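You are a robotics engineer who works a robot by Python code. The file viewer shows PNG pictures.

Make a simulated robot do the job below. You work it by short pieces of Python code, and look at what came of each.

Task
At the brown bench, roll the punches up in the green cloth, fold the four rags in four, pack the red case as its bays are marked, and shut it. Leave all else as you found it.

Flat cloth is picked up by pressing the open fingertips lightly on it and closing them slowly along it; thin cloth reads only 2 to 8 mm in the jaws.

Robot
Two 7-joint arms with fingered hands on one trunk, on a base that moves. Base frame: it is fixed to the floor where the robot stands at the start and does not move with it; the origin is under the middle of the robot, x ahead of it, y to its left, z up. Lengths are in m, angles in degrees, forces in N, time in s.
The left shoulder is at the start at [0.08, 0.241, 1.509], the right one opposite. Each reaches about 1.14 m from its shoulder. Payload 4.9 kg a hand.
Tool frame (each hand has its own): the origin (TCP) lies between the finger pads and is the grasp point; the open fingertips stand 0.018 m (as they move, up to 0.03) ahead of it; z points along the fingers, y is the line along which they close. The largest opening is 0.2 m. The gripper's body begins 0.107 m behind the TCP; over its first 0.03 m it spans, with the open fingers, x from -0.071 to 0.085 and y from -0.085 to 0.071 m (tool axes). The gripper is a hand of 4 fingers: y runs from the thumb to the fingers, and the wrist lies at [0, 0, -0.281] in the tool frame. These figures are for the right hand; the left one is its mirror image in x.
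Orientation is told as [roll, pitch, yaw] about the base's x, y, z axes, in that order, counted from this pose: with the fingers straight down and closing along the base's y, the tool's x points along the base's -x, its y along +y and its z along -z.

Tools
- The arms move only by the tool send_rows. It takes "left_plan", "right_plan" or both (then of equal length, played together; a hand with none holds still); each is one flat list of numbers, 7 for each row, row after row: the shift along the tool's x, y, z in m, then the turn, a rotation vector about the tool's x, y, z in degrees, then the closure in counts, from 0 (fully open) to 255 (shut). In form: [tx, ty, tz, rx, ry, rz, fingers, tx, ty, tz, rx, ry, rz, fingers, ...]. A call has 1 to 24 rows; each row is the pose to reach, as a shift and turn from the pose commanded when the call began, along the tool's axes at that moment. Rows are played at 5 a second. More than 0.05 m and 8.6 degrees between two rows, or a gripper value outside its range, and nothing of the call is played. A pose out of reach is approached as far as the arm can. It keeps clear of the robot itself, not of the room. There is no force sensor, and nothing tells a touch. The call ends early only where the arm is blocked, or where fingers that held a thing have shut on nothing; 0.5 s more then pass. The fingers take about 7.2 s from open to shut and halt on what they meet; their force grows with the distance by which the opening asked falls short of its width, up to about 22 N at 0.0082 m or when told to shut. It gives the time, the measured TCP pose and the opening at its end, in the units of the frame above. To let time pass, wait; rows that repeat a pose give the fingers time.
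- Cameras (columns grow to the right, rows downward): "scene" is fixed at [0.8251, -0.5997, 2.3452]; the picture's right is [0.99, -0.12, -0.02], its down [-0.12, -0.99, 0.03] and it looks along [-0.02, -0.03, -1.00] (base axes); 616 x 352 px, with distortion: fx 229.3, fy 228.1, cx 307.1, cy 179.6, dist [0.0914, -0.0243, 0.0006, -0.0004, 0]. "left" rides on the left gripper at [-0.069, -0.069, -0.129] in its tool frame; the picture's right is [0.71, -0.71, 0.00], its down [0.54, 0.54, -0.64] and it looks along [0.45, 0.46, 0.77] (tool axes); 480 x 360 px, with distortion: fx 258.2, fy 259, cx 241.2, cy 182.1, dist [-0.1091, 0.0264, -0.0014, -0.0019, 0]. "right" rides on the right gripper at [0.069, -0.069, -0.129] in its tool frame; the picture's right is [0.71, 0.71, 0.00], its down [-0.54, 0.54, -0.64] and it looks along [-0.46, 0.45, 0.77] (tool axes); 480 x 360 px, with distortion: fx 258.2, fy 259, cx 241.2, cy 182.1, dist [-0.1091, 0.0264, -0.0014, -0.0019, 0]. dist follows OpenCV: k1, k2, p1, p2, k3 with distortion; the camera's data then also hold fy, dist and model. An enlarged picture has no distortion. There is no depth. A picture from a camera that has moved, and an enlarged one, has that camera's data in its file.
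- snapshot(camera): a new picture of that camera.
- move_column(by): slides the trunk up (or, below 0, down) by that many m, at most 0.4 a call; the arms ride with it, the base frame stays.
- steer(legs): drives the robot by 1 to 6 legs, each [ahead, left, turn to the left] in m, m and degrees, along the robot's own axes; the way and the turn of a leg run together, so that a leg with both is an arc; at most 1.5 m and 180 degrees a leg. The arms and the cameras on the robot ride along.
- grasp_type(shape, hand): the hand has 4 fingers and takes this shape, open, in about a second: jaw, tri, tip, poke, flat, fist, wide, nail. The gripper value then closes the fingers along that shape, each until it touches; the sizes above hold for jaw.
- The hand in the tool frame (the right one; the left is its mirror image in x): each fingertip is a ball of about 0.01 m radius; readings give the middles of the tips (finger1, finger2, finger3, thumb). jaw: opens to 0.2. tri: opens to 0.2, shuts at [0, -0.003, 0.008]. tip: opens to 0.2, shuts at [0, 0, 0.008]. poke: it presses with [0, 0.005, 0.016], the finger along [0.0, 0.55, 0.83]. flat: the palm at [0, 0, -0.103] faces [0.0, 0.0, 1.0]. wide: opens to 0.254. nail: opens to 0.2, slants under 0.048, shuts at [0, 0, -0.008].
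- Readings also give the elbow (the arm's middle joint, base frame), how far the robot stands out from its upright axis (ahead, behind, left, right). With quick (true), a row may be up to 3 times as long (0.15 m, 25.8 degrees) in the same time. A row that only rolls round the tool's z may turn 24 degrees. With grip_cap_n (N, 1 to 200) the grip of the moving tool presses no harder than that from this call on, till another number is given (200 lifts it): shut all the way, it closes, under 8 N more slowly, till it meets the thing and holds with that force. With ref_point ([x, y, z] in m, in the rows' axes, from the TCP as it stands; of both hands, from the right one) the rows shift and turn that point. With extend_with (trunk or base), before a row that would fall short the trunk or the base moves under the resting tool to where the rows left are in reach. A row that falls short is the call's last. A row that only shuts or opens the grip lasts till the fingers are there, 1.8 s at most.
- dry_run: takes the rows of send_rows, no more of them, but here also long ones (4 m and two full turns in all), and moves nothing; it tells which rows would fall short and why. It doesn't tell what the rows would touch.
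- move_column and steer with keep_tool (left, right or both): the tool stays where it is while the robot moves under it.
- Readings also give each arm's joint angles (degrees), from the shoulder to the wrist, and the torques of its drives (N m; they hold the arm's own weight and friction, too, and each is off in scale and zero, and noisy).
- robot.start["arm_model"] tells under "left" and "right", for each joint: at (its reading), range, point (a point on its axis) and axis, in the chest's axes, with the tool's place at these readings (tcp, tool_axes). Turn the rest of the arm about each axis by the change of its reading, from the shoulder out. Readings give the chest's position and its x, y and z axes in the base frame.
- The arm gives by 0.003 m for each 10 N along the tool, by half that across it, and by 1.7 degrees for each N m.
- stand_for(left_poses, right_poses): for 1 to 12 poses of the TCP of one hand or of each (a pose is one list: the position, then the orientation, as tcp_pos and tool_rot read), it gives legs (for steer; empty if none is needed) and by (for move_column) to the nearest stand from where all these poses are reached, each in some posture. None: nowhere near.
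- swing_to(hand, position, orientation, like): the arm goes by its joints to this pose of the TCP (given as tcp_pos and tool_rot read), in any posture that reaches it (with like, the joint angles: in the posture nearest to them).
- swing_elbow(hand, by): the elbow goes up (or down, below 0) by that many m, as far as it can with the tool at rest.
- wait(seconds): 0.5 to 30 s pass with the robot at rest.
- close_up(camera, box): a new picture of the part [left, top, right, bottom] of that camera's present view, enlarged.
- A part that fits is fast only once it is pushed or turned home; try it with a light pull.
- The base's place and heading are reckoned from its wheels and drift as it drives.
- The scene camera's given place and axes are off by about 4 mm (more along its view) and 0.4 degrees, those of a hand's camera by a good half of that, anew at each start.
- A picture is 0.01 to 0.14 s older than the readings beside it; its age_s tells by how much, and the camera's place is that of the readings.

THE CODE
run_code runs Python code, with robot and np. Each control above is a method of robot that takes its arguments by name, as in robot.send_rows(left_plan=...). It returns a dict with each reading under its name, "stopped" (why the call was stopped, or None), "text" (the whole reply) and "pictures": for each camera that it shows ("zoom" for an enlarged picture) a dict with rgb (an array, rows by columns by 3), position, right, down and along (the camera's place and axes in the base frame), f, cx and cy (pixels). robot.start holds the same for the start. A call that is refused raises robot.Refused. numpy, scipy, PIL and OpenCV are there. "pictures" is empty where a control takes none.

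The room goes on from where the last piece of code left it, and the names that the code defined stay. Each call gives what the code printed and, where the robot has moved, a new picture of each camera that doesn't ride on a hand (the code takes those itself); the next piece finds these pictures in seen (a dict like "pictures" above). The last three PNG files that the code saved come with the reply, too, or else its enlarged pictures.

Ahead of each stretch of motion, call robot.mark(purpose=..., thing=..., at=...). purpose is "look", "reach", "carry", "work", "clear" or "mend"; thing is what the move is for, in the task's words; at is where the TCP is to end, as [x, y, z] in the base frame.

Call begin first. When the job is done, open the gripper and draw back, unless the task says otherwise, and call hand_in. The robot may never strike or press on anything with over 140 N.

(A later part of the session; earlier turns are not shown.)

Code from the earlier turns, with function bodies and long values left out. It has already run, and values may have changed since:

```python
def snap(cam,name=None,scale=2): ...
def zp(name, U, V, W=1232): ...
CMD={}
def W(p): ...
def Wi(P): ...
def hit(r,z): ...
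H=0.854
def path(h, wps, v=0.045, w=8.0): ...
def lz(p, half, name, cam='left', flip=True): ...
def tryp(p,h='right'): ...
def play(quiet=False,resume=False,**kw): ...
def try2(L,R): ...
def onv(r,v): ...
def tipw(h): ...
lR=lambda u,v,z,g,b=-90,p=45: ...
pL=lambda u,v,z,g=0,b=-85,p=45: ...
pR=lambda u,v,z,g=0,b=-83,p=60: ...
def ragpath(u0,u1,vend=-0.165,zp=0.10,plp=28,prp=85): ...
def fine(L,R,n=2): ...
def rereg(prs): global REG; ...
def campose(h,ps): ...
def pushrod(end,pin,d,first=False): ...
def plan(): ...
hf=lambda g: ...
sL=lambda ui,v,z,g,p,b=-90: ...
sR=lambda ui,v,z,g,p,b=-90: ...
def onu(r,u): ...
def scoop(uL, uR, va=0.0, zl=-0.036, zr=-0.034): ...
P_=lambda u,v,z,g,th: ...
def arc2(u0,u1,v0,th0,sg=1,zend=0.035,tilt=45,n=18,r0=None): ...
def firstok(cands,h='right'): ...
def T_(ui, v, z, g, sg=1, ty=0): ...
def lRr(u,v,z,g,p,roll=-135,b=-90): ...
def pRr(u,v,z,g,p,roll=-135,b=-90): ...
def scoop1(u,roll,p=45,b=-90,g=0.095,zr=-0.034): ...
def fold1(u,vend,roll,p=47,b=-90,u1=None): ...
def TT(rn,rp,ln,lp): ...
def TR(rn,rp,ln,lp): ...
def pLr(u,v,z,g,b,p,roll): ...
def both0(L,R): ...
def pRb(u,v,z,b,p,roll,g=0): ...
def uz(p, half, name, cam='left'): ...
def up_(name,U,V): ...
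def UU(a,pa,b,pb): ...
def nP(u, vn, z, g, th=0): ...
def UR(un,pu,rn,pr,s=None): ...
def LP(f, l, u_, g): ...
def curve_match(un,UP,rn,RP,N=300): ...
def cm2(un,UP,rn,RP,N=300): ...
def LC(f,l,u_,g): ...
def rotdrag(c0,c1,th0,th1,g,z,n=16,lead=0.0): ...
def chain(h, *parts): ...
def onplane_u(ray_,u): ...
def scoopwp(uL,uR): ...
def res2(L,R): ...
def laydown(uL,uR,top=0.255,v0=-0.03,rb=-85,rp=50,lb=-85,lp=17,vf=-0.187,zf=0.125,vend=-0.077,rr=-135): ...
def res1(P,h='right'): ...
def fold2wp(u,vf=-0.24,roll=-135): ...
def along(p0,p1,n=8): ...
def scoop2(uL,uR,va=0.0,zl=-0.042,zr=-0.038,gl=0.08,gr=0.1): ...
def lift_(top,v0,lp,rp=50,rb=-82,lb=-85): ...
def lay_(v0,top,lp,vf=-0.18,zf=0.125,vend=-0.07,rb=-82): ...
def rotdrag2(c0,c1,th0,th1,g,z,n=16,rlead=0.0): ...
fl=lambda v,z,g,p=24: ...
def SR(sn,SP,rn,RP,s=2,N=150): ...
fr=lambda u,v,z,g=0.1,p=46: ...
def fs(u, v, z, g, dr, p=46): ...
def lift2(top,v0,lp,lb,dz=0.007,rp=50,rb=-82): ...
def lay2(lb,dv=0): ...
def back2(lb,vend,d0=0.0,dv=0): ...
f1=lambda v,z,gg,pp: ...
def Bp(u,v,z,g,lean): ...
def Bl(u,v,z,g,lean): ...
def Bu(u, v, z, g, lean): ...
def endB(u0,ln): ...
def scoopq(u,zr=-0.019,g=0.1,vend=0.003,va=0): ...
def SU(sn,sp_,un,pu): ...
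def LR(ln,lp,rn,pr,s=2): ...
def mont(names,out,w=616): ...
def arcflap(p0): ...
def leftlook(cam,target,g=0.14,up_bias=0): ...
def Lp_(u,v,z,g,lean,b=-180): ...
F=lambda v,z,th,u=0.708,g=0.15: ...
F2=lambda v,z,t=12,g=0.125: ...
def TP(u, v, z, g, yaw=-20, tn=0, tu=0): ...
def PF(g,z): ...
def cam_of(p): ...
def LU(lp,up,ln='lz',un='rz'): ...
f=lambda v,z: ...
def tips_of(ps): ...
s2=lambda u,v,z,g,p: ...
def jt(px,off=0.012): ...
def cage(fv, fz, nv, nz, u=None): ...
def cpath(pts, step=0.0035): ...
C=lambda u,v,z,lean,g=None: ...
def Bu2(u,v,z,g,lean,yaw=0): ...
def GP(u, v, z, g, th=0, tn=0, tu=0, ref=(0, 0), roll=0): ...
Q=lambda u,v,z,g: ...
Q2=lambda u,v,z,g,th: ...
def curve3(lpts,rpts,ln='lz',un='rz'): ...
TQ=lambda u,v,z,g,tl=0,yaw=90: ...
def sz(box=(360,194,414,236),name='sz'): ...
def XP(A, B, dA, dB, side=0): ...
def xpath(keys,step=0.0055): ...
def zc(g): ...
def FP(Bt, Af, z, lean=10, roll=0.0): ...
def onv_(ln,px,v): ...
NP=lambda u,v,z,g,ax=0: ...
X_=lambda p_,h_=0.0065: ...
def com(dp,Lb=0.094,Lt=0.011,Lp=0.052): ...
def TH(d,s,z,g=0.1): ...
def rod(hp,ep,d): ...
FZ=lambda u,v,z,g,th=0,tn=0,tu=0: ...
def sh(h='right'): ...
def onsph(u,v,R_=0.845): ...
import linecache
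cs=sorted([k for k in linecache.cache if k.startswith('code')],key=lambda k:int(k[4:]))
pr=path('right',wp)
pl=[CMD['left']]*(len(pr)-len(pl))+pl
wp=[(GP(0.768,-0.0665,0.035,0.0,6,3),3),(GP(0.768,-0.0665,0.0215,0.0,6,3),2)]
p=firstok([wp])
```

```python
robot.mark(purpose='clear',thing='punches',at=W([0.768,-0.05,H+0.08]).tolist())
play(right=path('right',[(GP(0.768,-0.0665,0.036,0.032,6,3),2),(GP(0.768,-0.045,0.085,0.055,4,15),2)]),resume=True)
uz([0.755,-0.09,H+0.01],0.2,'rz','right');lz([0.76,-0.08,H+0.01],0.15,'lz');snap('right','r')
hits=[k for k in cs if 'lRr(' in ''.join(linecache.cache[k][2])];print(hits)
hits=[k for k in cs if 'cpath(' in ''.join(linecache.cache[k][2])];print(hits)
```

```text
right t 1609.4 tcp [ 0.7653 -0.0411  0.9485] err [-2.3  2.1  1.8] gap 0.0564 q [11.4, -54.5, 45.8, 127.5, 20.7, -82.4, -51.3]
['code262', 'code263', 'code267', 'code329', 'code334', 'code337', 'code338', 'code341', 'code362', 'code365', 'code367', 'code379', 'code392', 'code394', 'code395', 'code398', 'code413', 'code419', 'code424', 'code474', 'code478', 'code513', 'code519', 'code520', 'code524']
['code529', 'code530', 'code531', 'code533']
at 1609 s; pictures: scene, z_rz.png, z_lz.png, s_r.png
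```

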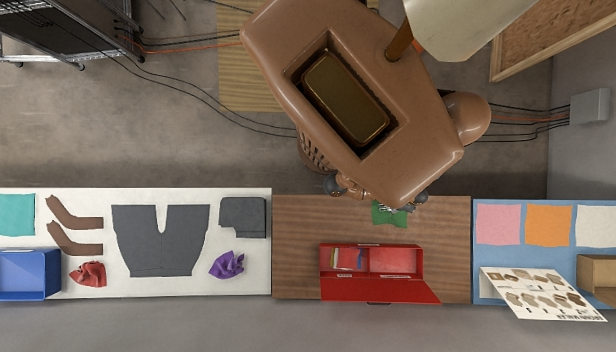

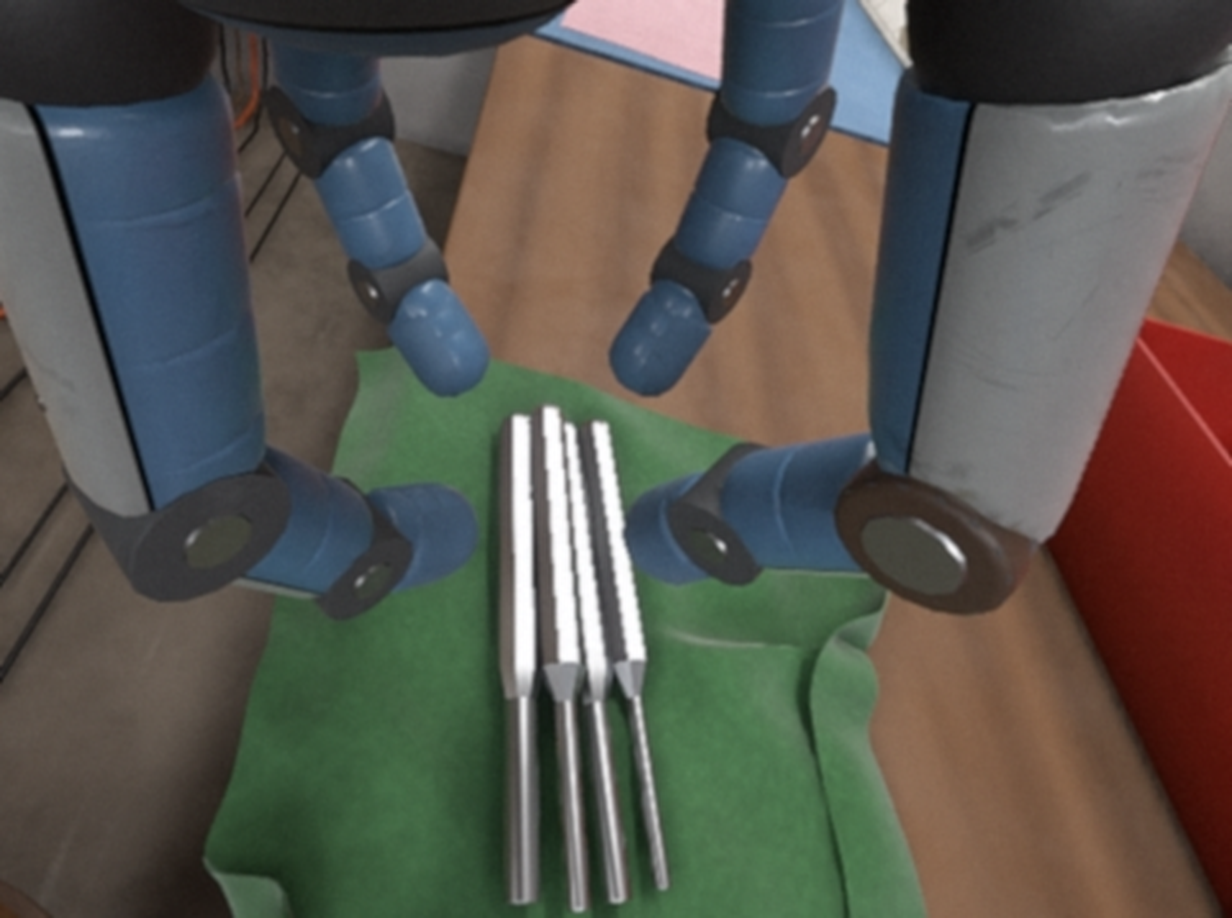

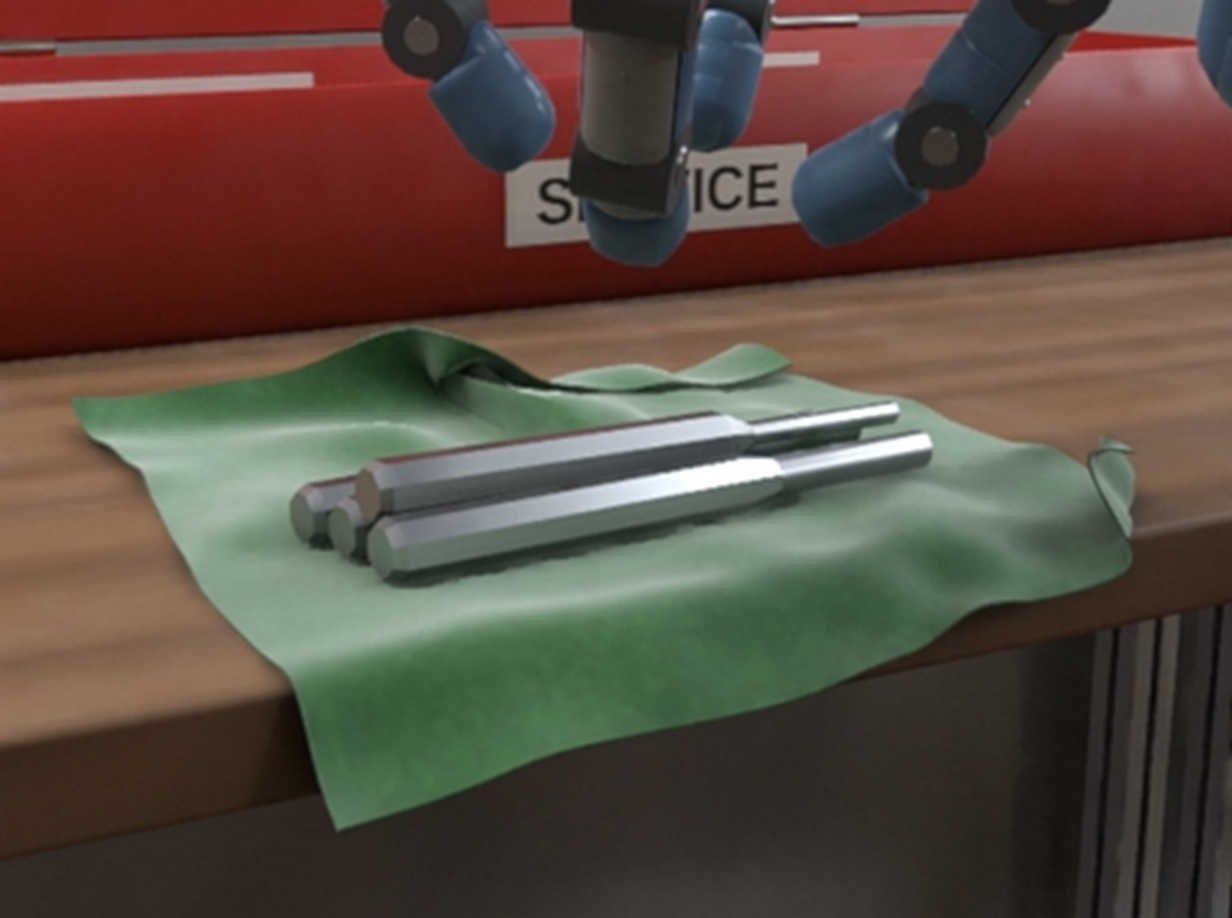

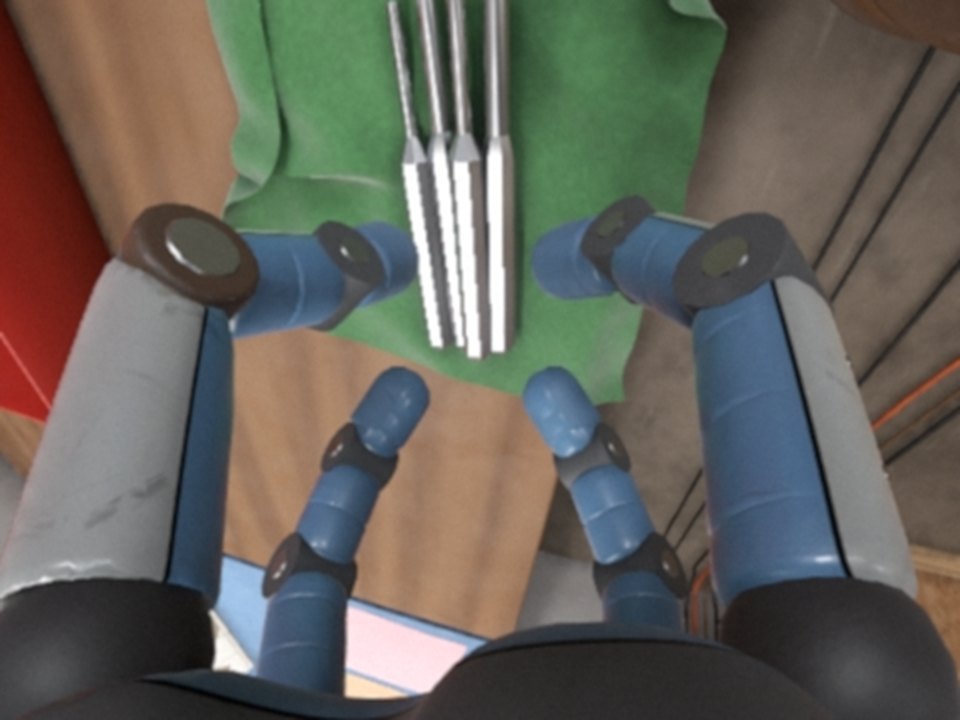

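```python
LU((337,830),(358,352));LU((930,447),(522,902));LU((897,412),(577,910));LU((385,548),(515,430));LU((370,490),(550,420));LU((305,515),(600,435));LU((1132,545),(205,860))
LU((440,380),(835,628));LU((410,327),(880,618))
for p_ in [(73,400),(145,470),(200,580),(290,668),(555,388),(690,388),(790,365),(900,400),(1020,445)]:print(p_,Wi(hit(zp('lz',*p_),H+0.0)).round(4))
for p_ in [(810,700),(820,800),(835,900),(877,690),(872,750),(900,840),(922,915),(600,375),(740,437)]:print(p_,X_(p_,0.002).round(4))
uz([0.77,-0.17,H+0.01],0.08,'rz2','right');lz([0.77,-0.18,H+0.01],0.10,'lz2')
```

```text
(337, 830) (358, 352) [ 0.877   0.0244 -0.0203] 0.0021
(930, 447) (522, 902) [ 0.6769 -0.0651  0.0061] 0.0029
(897, 412) (577, 910) [ 0.6766 -0.0788  0.0123] 0.0022
(385, 548) (515, 430) [ 0.8335 -0.0505  0.0054] 0.0003
(370, 490) (550, 420) [ 0.8327 -0.0619  0.0163] 0.0012
(305, 515) (600, 435) [ 0.8395 -0.0866  0.0052] 0.0016
(1132, 545) (205, 860) [0.6799 0.0154 0.0014] 0.0015
(440, 380) (835, 628) [ 0.7662 -0.1743  0.013 ] 0.0032
(410, 327) (880, 618) [ 0.7686 -0.186   0.0254] 0.0014
(73, 400) [ 0.8516 -0.2441  0.854 ]
(145, 470) [ 0.8557 -0.1572  0.854 ]
(200, 580) [ 0.8715 -0.0632  0.854 ]
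(290, 668) [ 0.8731 -0.0033  0.854 ]
(555, 388) [ 0.7184 -0.1903  0.854 ]
(690, 388) [ 0.6823 -0.1709  0.854 ]
(790, 365) [ 0.6376 -0.1835  0.854 ]
(900, 400) [ 0.6358 -0.128   0.854 ]
(1020, 445) [ 0.6389 -0.07    0.854 ]
(810, 700) [ 0.7456 -0.1687]
(820, 800) [ 0.7141 -0.1654]
(835, 900) [ 0.6879 -0.1643]
(877, 690) [ 0.7533 -0.1981]
(872, 750) [ 0.732  -0.1897]
(900, 840) [ 0.7058 -0.1923]
(922, 915) [ 0.6867 -0.1937]
(600, 375) [ 0.8797 -0.0885]
(740, 437) [ 0.8615 -0.1578]
at 1609 s; pictures: z_rz2.png, z_lz2.png
```

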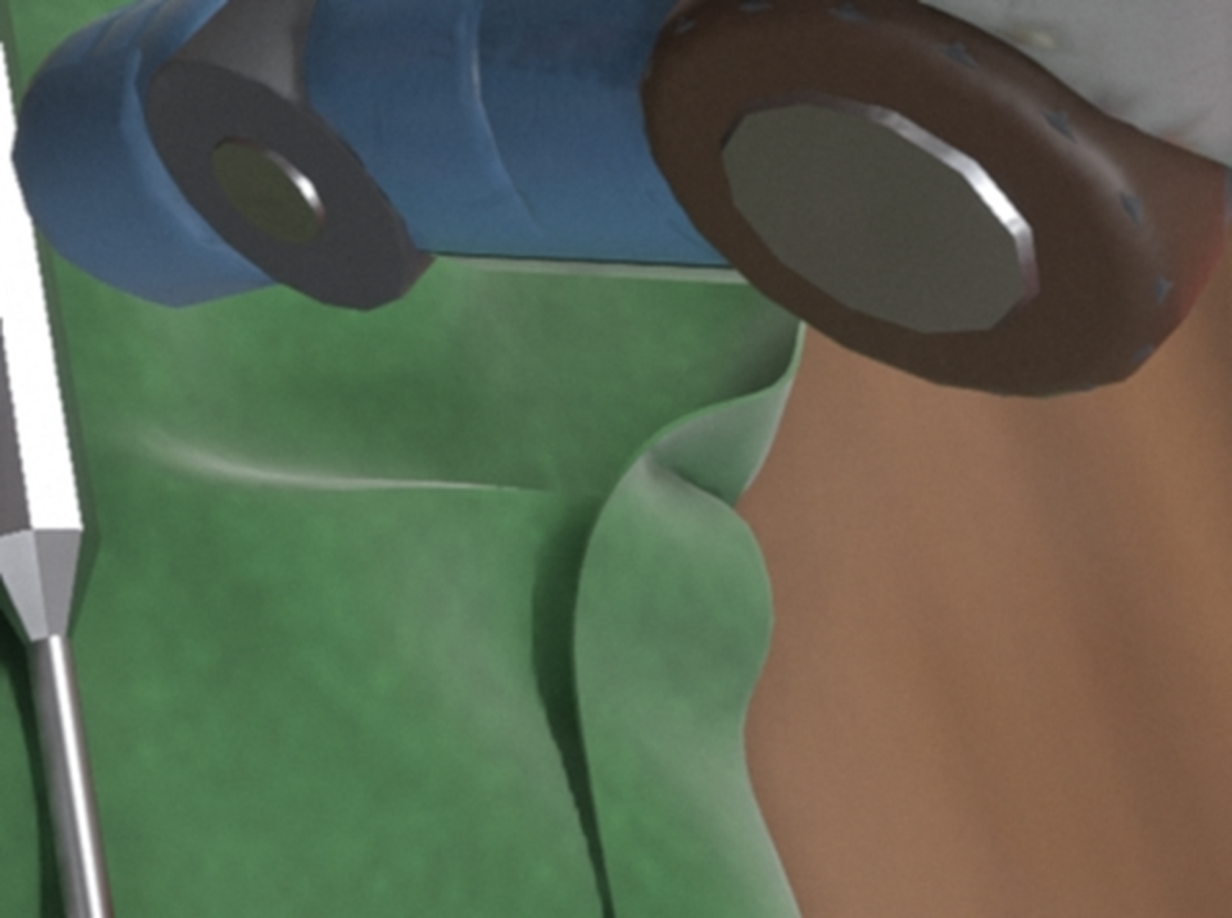

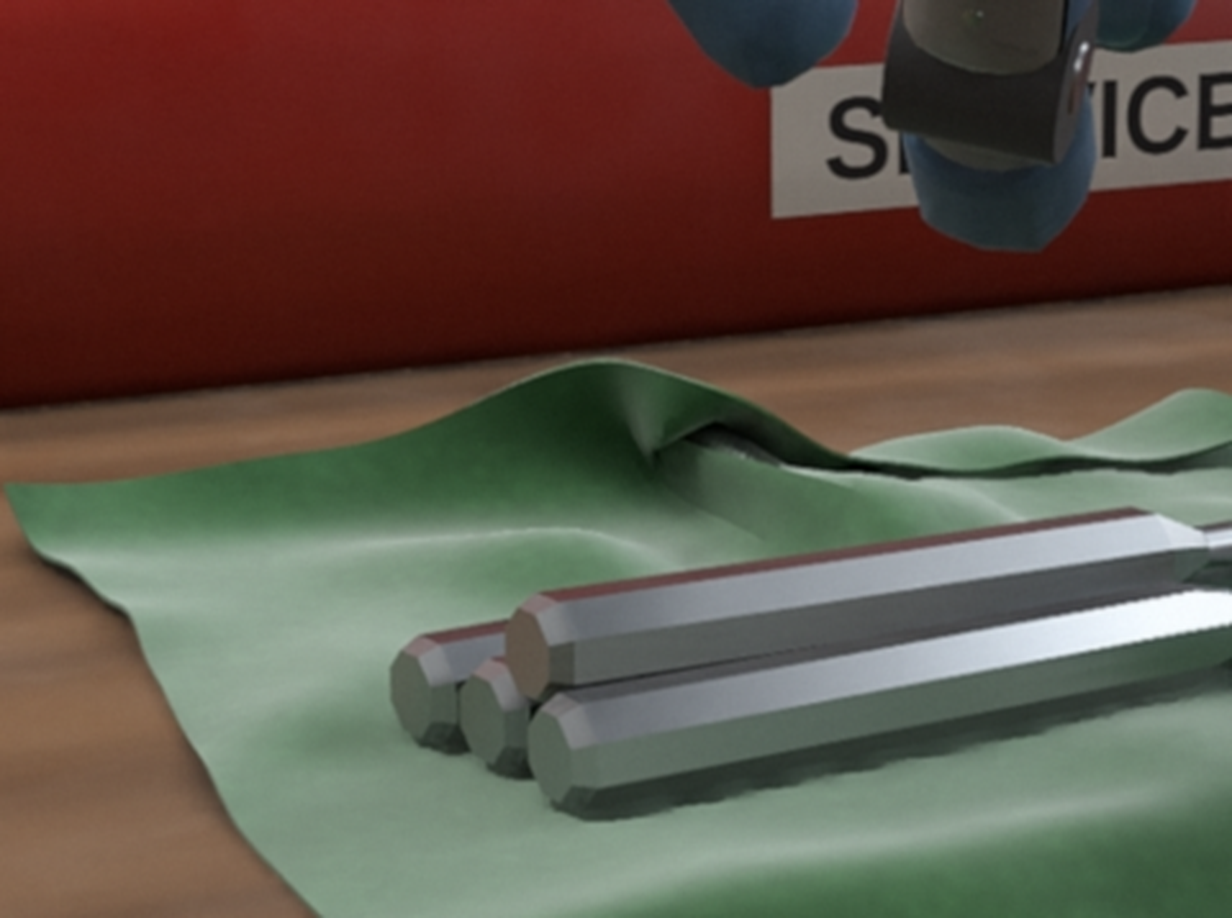

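```python
U0=0.762
s=lambda v,z,p,g=0.15,b=-90:lRr(U0,v,z,g,p,-135,b)
wpA=[s(0.05,0.03,50,0.10),s(0.065,-0.02,30,0.13),s(0.04,-0.048,14),s(0.0105,-0.045,12),(s(0.0105,-0.022,12),2)]
wpB=[(s(0.0105,0.003,12),3),(s(0.002,0.0135,12),2),(s(-0.015,0.025,12,0.155,-89),2),(s(-0.035,0.040,14,0.165,-87),2),(s(-0.06,0.044,20,0.18,-86),3),(s(-0.088,0.040,34,0.195,-85),3),(s(-0.108,0.028,46,0.195,-85),2)]
pr=path('right',wpA+wpB);print(len(pr))
print(tipw('left'),sh('left')[[1,3,5]].round(3))
def clear_lr(pl_,pr_):
    def pts(ps):
        P,R,c=ps;gap=0.2*(1-c/255);a=gap/2+0.0095;o=[]
        for dx,dy in((1,0),(0,1),(-1,0),(0,-1)):
            for r_,z_,rad in((a,0.008,0.012),(max(a,0.06)+0.005,-0.04,0.014),(0.06,-0.1,0.02)):o.append([*(P+R@np.array([dx*r_,dy*r_,z_])),rad])
        for z_,rad in((-0.14,0.075),(-0.2,0.05),(-0.281,0.06)):o.append([*(P+R@np.array([0,0,z_])),rad])
        return np.array(o)
    A=pts(pl_);best=9
    for q in pr_:
        B=pts(q);best=min(best,(np.linalg.norm(A[:,None,:3]-B[None,:,:3],axis=2)-A[:,None,3]-B[None,:,3]).min())
    return best
print(clear_lr(CMD['left'],pr))
for c_ in [(1.05,0.35,0.14),(1.07,0.36,0.16),(1.04,0.40,0.14),(1.08,0.33,0.2)]:
    L_=leftlook(c_,(0.76,-0.08,0.0),0.2);print(c_,clear_lr(L_,pr).round(3),tryp(path('left',[L_]),'left'))
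print(tryp(pr))
```

```text
29
[[0.8864 0.3025 0.0392]
 [0.8267 0.189  0.1275]
 [0.964  0.1165 0.1273]
 [1.0237 0.2305 0.0401]] [[0.309 0.663 1.573]
 [0.651 0.562 1.301]
 [0.997 0.369 1.178]]
-0.011680465440797635
['left hand would fall short: row 1 (row 1: the arm is stretched; short by 0.025 m and 4.0 degrees; the last pose is in reach with the trunk moved by -0'] left hand would fall short: row 1 (row 1: the arm is stretched; short by 0.025 m and 4.0 degrees; the last pose is in reach with the trunk moved by -0.1 m; with extend_with the robot looks for a place from which the rows are in reach)
(1.05, 0.35, 0.14) 0.025 False
['left hand would fall short: row 1, 2 (row 1: the arm is stretched; short by 0.011 m and 1.0 degrees; the last pose is in reach with the trunk moved by'] left hand would fall short: row 1, 2 (row 1: the arm is stretched; short by 0.011 m and 1.0 degrees; the last pose is in reach with the trunk moved by -0.1 m; with extend_with the robot looks for a place from which the rows are in reach)
(1.07, 0.36, 0.16) 0.05 False
['left hand would fall short: row 2 (row 2: the arm is stretched; short by 0.01 m and 0.0 degrees; the last pose is in reach with the trunk moved by -0.'] left hand would fall short: row 2 (row 2: the arm is stretched; short by 0.01 m and 0.0 degrees; the last pose is in reach with the trunk moved by -0.05 m; with extend_with the robot looks for a place from which the rows are in reach)
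(1.04, 0.4, 0.14) 0.032 False
['left hand would fall short: row 1, 2 (row 1: the arm is stretched; short by 0.011 m and 2.0 degrees; the last pose is in reach with the trunk moved by'] left hand would fall short: row 1, 2 (row 1: the arm is stretched; short by 0.011 m and 2.0 degrees; the last pose is in reach with the trunk moved by -0.1 m; with extend_with the robot looks for a place from which the rows are in reach)
(1.08, 0.33, 0.2) 0.053 False
True
at 1609 s; pictures: scene
```

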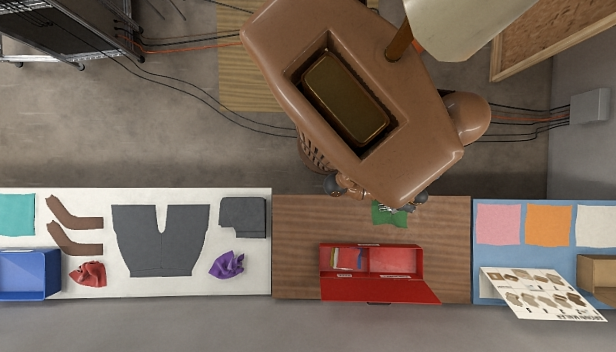

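```python
import io,contextlib
for c_,g_ in [((1.02,0.36,0.17),0.15),((1.03,0.36,0.2),0.16),((1.04,0.35,0.22),0.17),((1.05,0.36,0.24),0.18),((1.02,0.40,0.18),0.16)]:
    L_=leftlook(c_,(0.76,-0.08,0.0),g_)
    with contextlib.redirect_stdout(io.StringIO()):ok=tryp(path('left',[(L_,6)]),'left')
    print(c_,g_,clear_lr(L_,pr).round(3),ok)
```

```text
(1.02, 0.36, 0.17) 0.15 0.031 True
(1.03, 0.36, 0.2) 0.16 0.042 True
(1.04, 0.35, 0.22) 0.17 0.046 True
(1.05, 0.36, 0.24) 0.18 0.047 True
(1.02, 0.4, 0.18) 0.16 0.036 True
at 1609 s; pictures: scene
```

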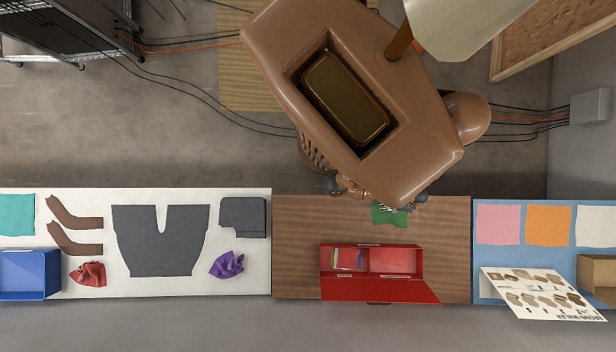

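```python
robot.mark(purpose='reach',thing='green cloth: near flap, from below',at=W([U0,0.02,H+0.035]).tolist())
wpA=[(s(0.05,0.03,50,0.09),6),(s(0.07,-0.02,30,0.12),5),(s(0.048,-0.052,14,0.14),4),(s(0.0105,-0.047,12),3),(s(0.0105,-0.025,12),2)]
pr=path('right',wpA);pl=path('left',[(leftlook((1.025,0.36,0.18),(0.76,-0.08,0.0),0.16),7)]);pl+=[pl[-1]]*(len(pr)-len(pl))
if try2(pl,pr):
    play(right=pr,left=pl,resume=True,grip_cap_n=20);print(tipw('right'))
    lz([0.76,-0.02,H],0.15,'lz');snap('right','r')
```

```text
left t 1614.4 tcp [0.9488 0.231  0.9736] err [ 0.2 -0.   0.4] gap 0.159 q [-53.3, 51.0, -37.9, 34.6, 60.3, -80.7, -139.1]
right t 1614.4 tcp [0.7599 0.0072 0.8906] err [-1.9  1.5  1.5] gap 0.1488 q [9.0, -36.1, 9.3, 95.5, -61.6, -102.9, -9.8]
[[ 0.7009  0.0113 -0.0237]
 [ 0.8204  0.0115 -0.0242]
 [ 0.8201 -0.0131  0.0934]
 [ 0.7011 -0.0121  0.0923]]
at 1614 s; pictures: scene, z_lz.png, s_r.png
```

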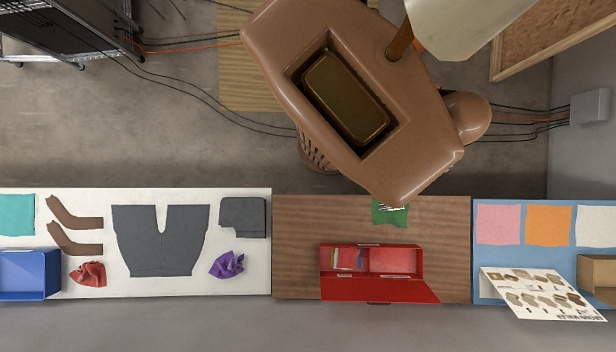

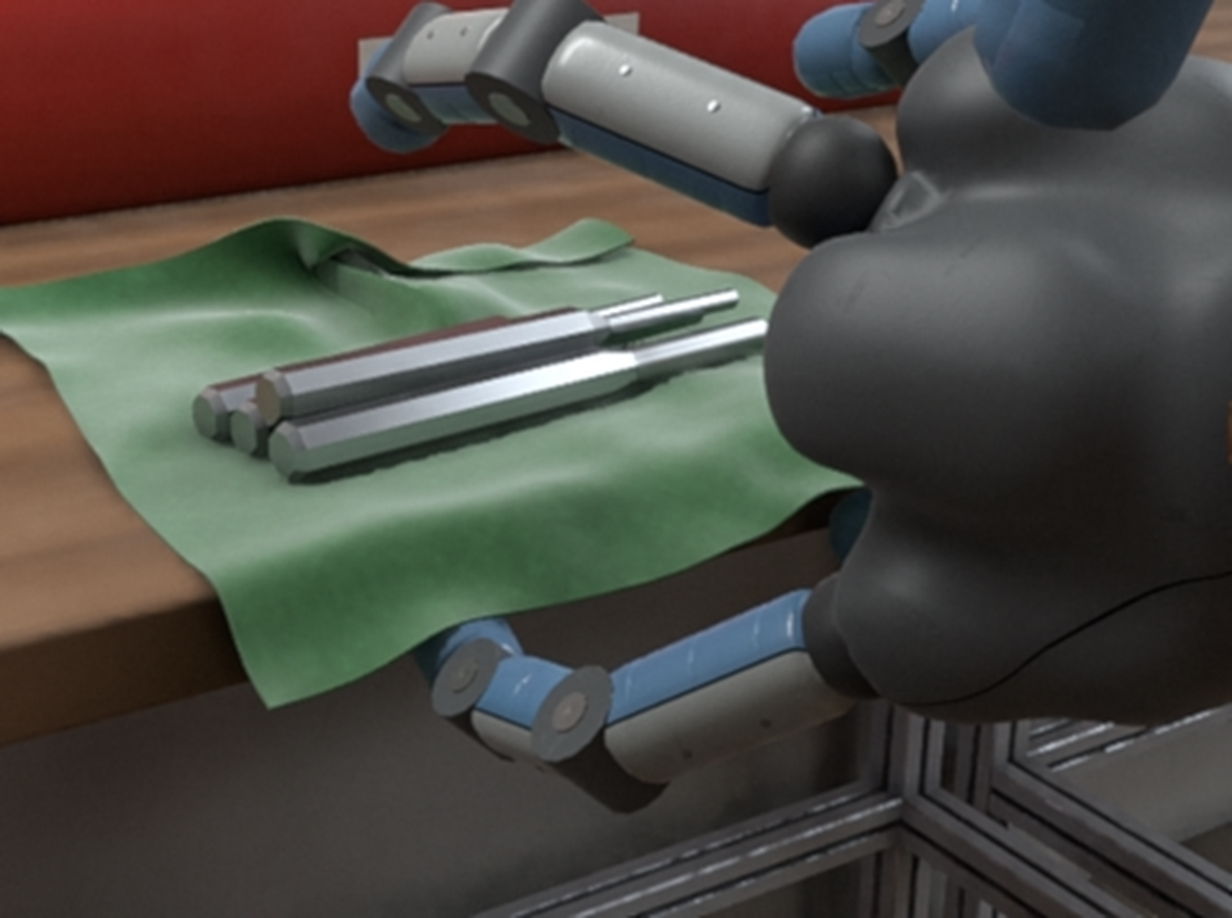

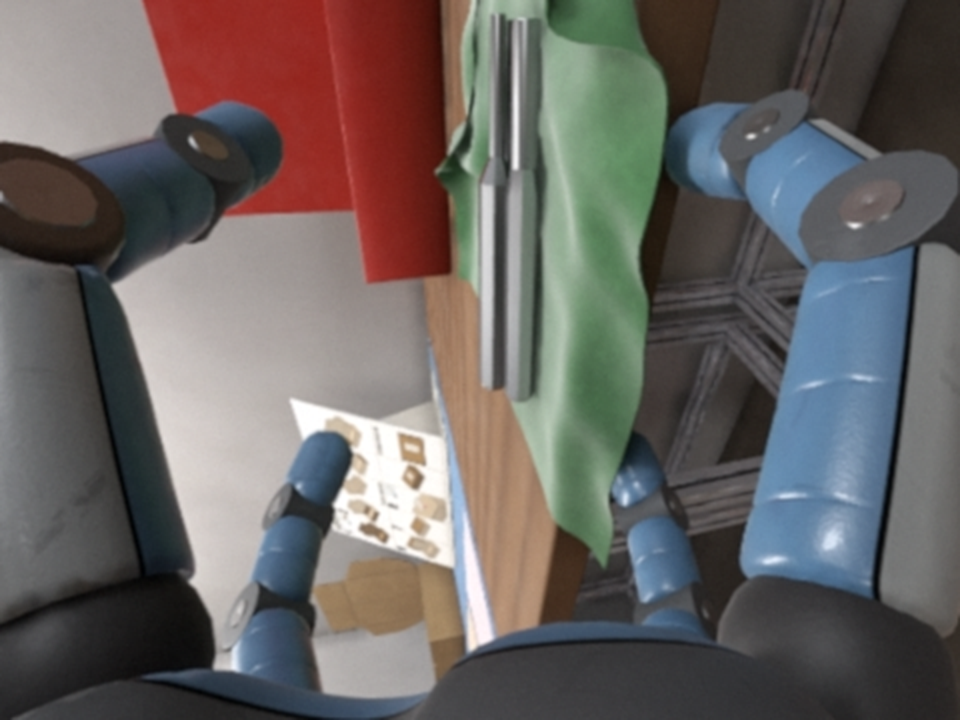

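```python
robot.mark(purpose='work',thing='green cloth: near flap over the punches',at=W([U0,-0.15,H+0.09]).tolist())
p=firstok([[(s(0.009,0.002,12),4),(s(0.001,0.0135,12),2)]])
play(right=p,resume=True);print(tipw('right'))
lz([0.76,-0.03,H+0.01],0.15,'lz');snap('right','r')
```

```text
cand 0 6
right t 1616.0 tcp [ 0.7605 -0.0025  0.9287] err [-1.3  1.3  1.1] gap 0.1494 q [8.8, -39.2, 10.4, 102.6, -61.8, -104.0, -13.9]
[[ 0.7016  0.0017  0.0144]
 [ 0.821   0.0019  0.0139]
 [ 0.8207 -0.0229  0.1315]
 [ 0.7017 -0.0218  0.1303]]
at 1616 s; pictures: scene, z_lz.png, s_r.png
```

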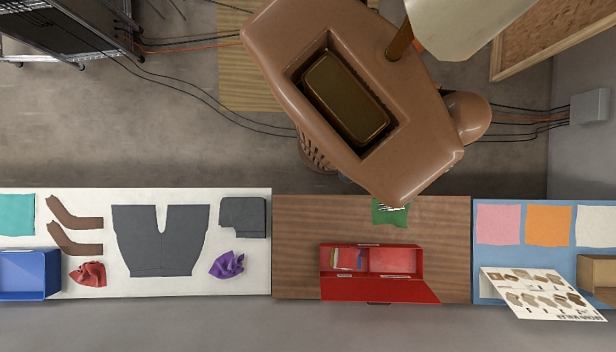

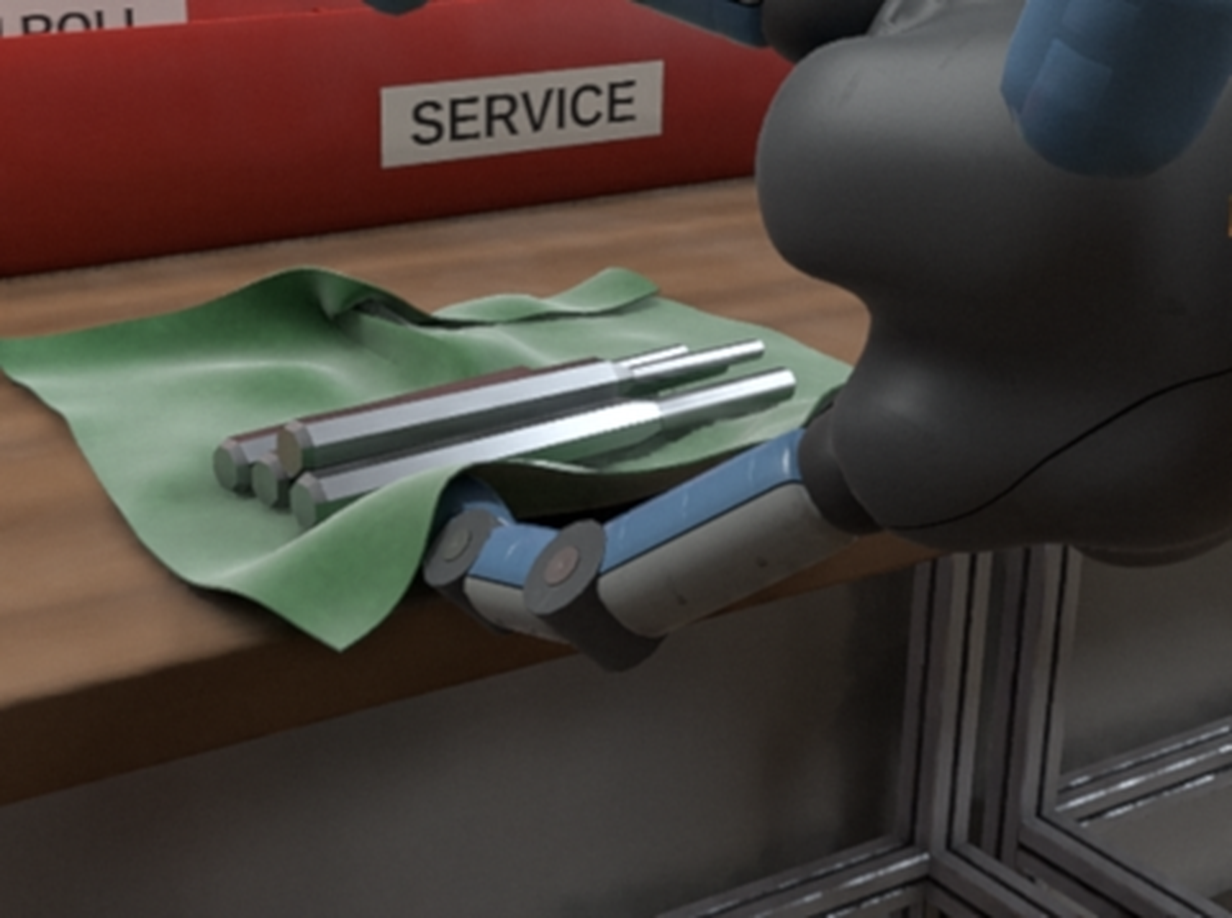

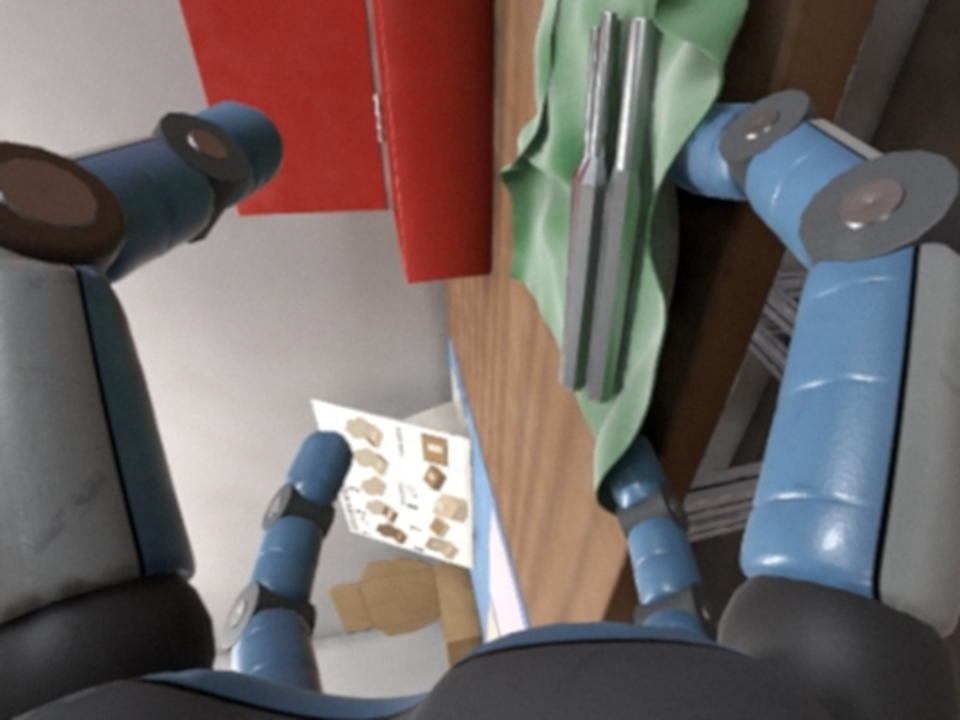

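```python
p=firstok([[(s(-0.015,0.021,12,0.165,-89),3),(s(-0.032,0.035,14,0.18,-87),3),(s(-0.052,0.042,18,0.195,-86),3)]])
play(right=p,resume=True);print(tipw('right'))
lz([0.76,-0.05,H+0.01],0.15,'lz');snap('right','r')
```

```text
cand 0 9
right t 1618.6 tcp [ 0.7619 -0.0668  0.9722] err [-1.1  1.1  1.8] gap 0.1947 q [7.6, -48.6, 17.8, 114.1, -54.5, -94.9, -19.6]
[[ 0.6844 -0.0562  0.0425]
 [ 0.8364 -0.0461  0.0433]
 [ 0.8398 -0.093   0.1879]
 [ 0.6882 -0.1025  0.188 ]]
at 1619 s; pictures: scene, z_lz.png, s_r.png
```

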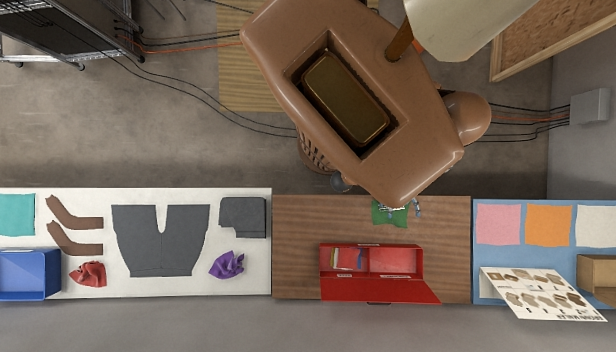

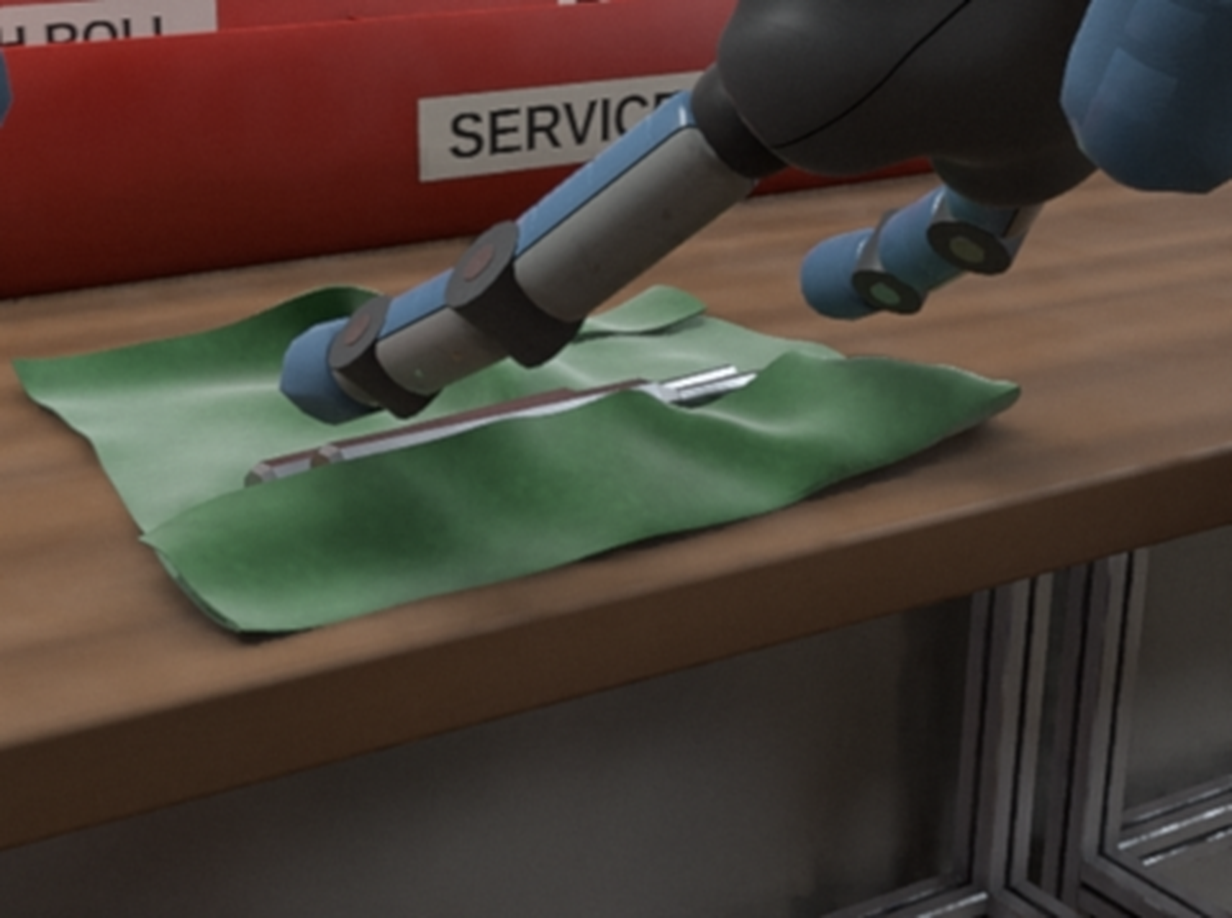

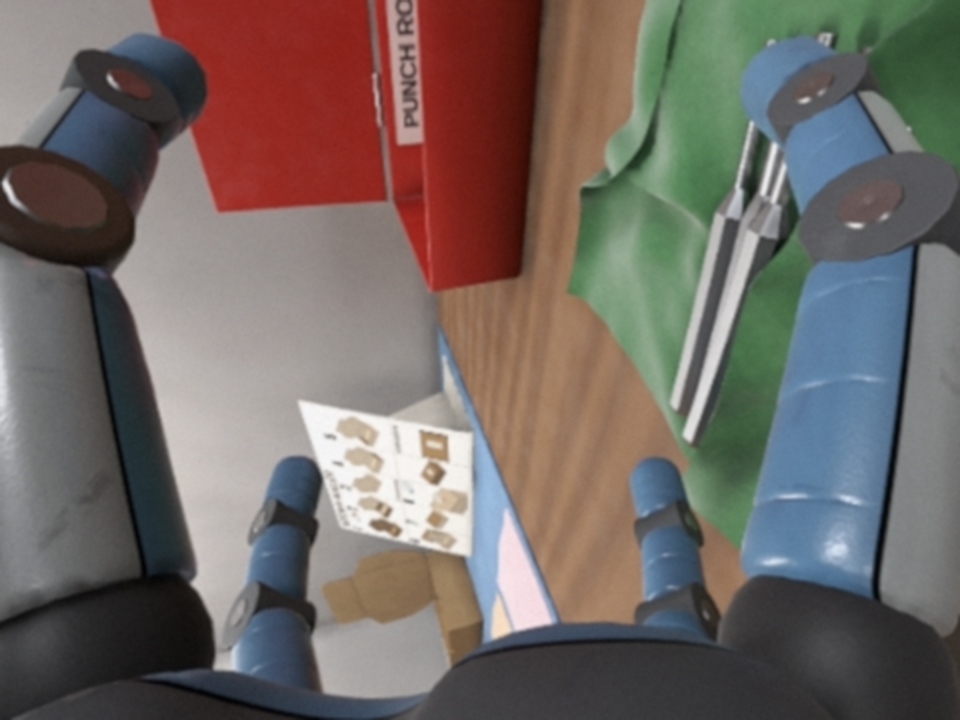

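```python
for p_,h_ in [((245,636),0),((450,595),0),((650,542),0),((800,498),0),((1015,398),0.004),((142,540),0.003),((325,463),0.018),((500,420),0.018),((640,392),0.018),((700,407),0.01),((790,353),0.015),((860,355),0.01),((255,478),0.005)]:print(p_,(Wi(hit(zp('lz',*p_),H+h_))-[0,0,H]).round(4))
uz([0.76,-0.06,H+0.01],0.12,'rz','right')
```

```text
(245, 636) [ 0.8722 -0.0165  0.    ]
(450, 595) [ 0.8247 -0.0137  0.    ]
(650, 542) [ 0.7694 -0.0174  0.    ]
(800, 498) [ 0.7211 -0.023   0.    ]
(1015, 398) [ 0.6278 -0.0473  0.004 ]
(142, 540) [ 0.8737 -0.0723  0.003 ]
(325, 463) [ 0.8323 -0.0603  0.018 ]
(500, 420) [ 0.7813 -0.0671  0.018 ]
(640, 392) [ 0.7388 -0.0685  0.018 ]
(700, 407) [ 0.7184 -0.0704  0.01  ]
(790, 353) [ 0.6777 -0.085   0.015 ]
(860, 355) [ 0.6512 -0.0865  0.01  ]
(255, 478) [ 0.8365 -0.0926  0.005 ]
at 1619 s; pictures: z_rz.png
```

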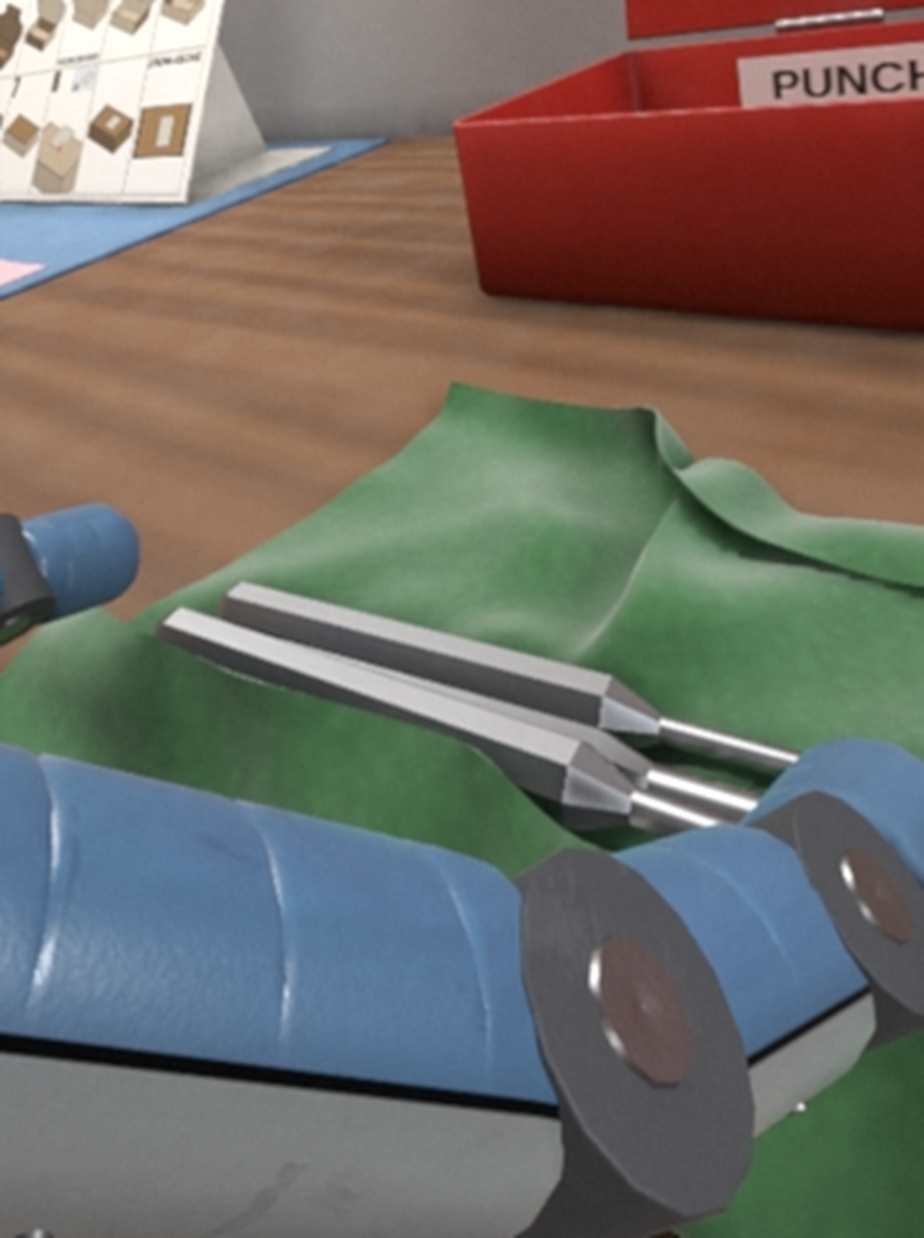

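```python
U1=0.7785
t=lambda v,z,p=58,g=0.084:lRr(U1,v,z,g,p,-135,-84.7)
robot.mark(purpose='work',thing='green cloth: draw the near flap tight over the punches',at=W([U1,-0.13,H+0.04]).tolist())
p=firstok([[(lRr(0.775,-0.036,0.04,0.11,50,-135,-85),14),(t(-0.032,0.022),5),(t(-0.0335,0.009),3)]])
play(right=p,resume=True);print(tipw('right'))
lz([0.77,-0.05,H+0.01],0.13,'lz');uz([0.765,-0.06,H+0.01],0.12,'rz','right')
```

```text
cand 0 22
right t 1623.2 tcp [ 0.7795 -0.0591  0.8902] err [-1.4  1.1  1.1] gap 0.0837 q [7.0, -52.4, 34.0, 119.3, -5.8, -76.1, -36.8]
[[ 0.7411 -0.0361  0.01  ]
 [ 0.813  -0.0294  0.0103]
 [ 0.8192 -0.0905  0.0489]
 [ 0.7465 -0.0974  0.0483]]
at 1623 s; pictures: scene, z_lz.png, z_rz.png
```

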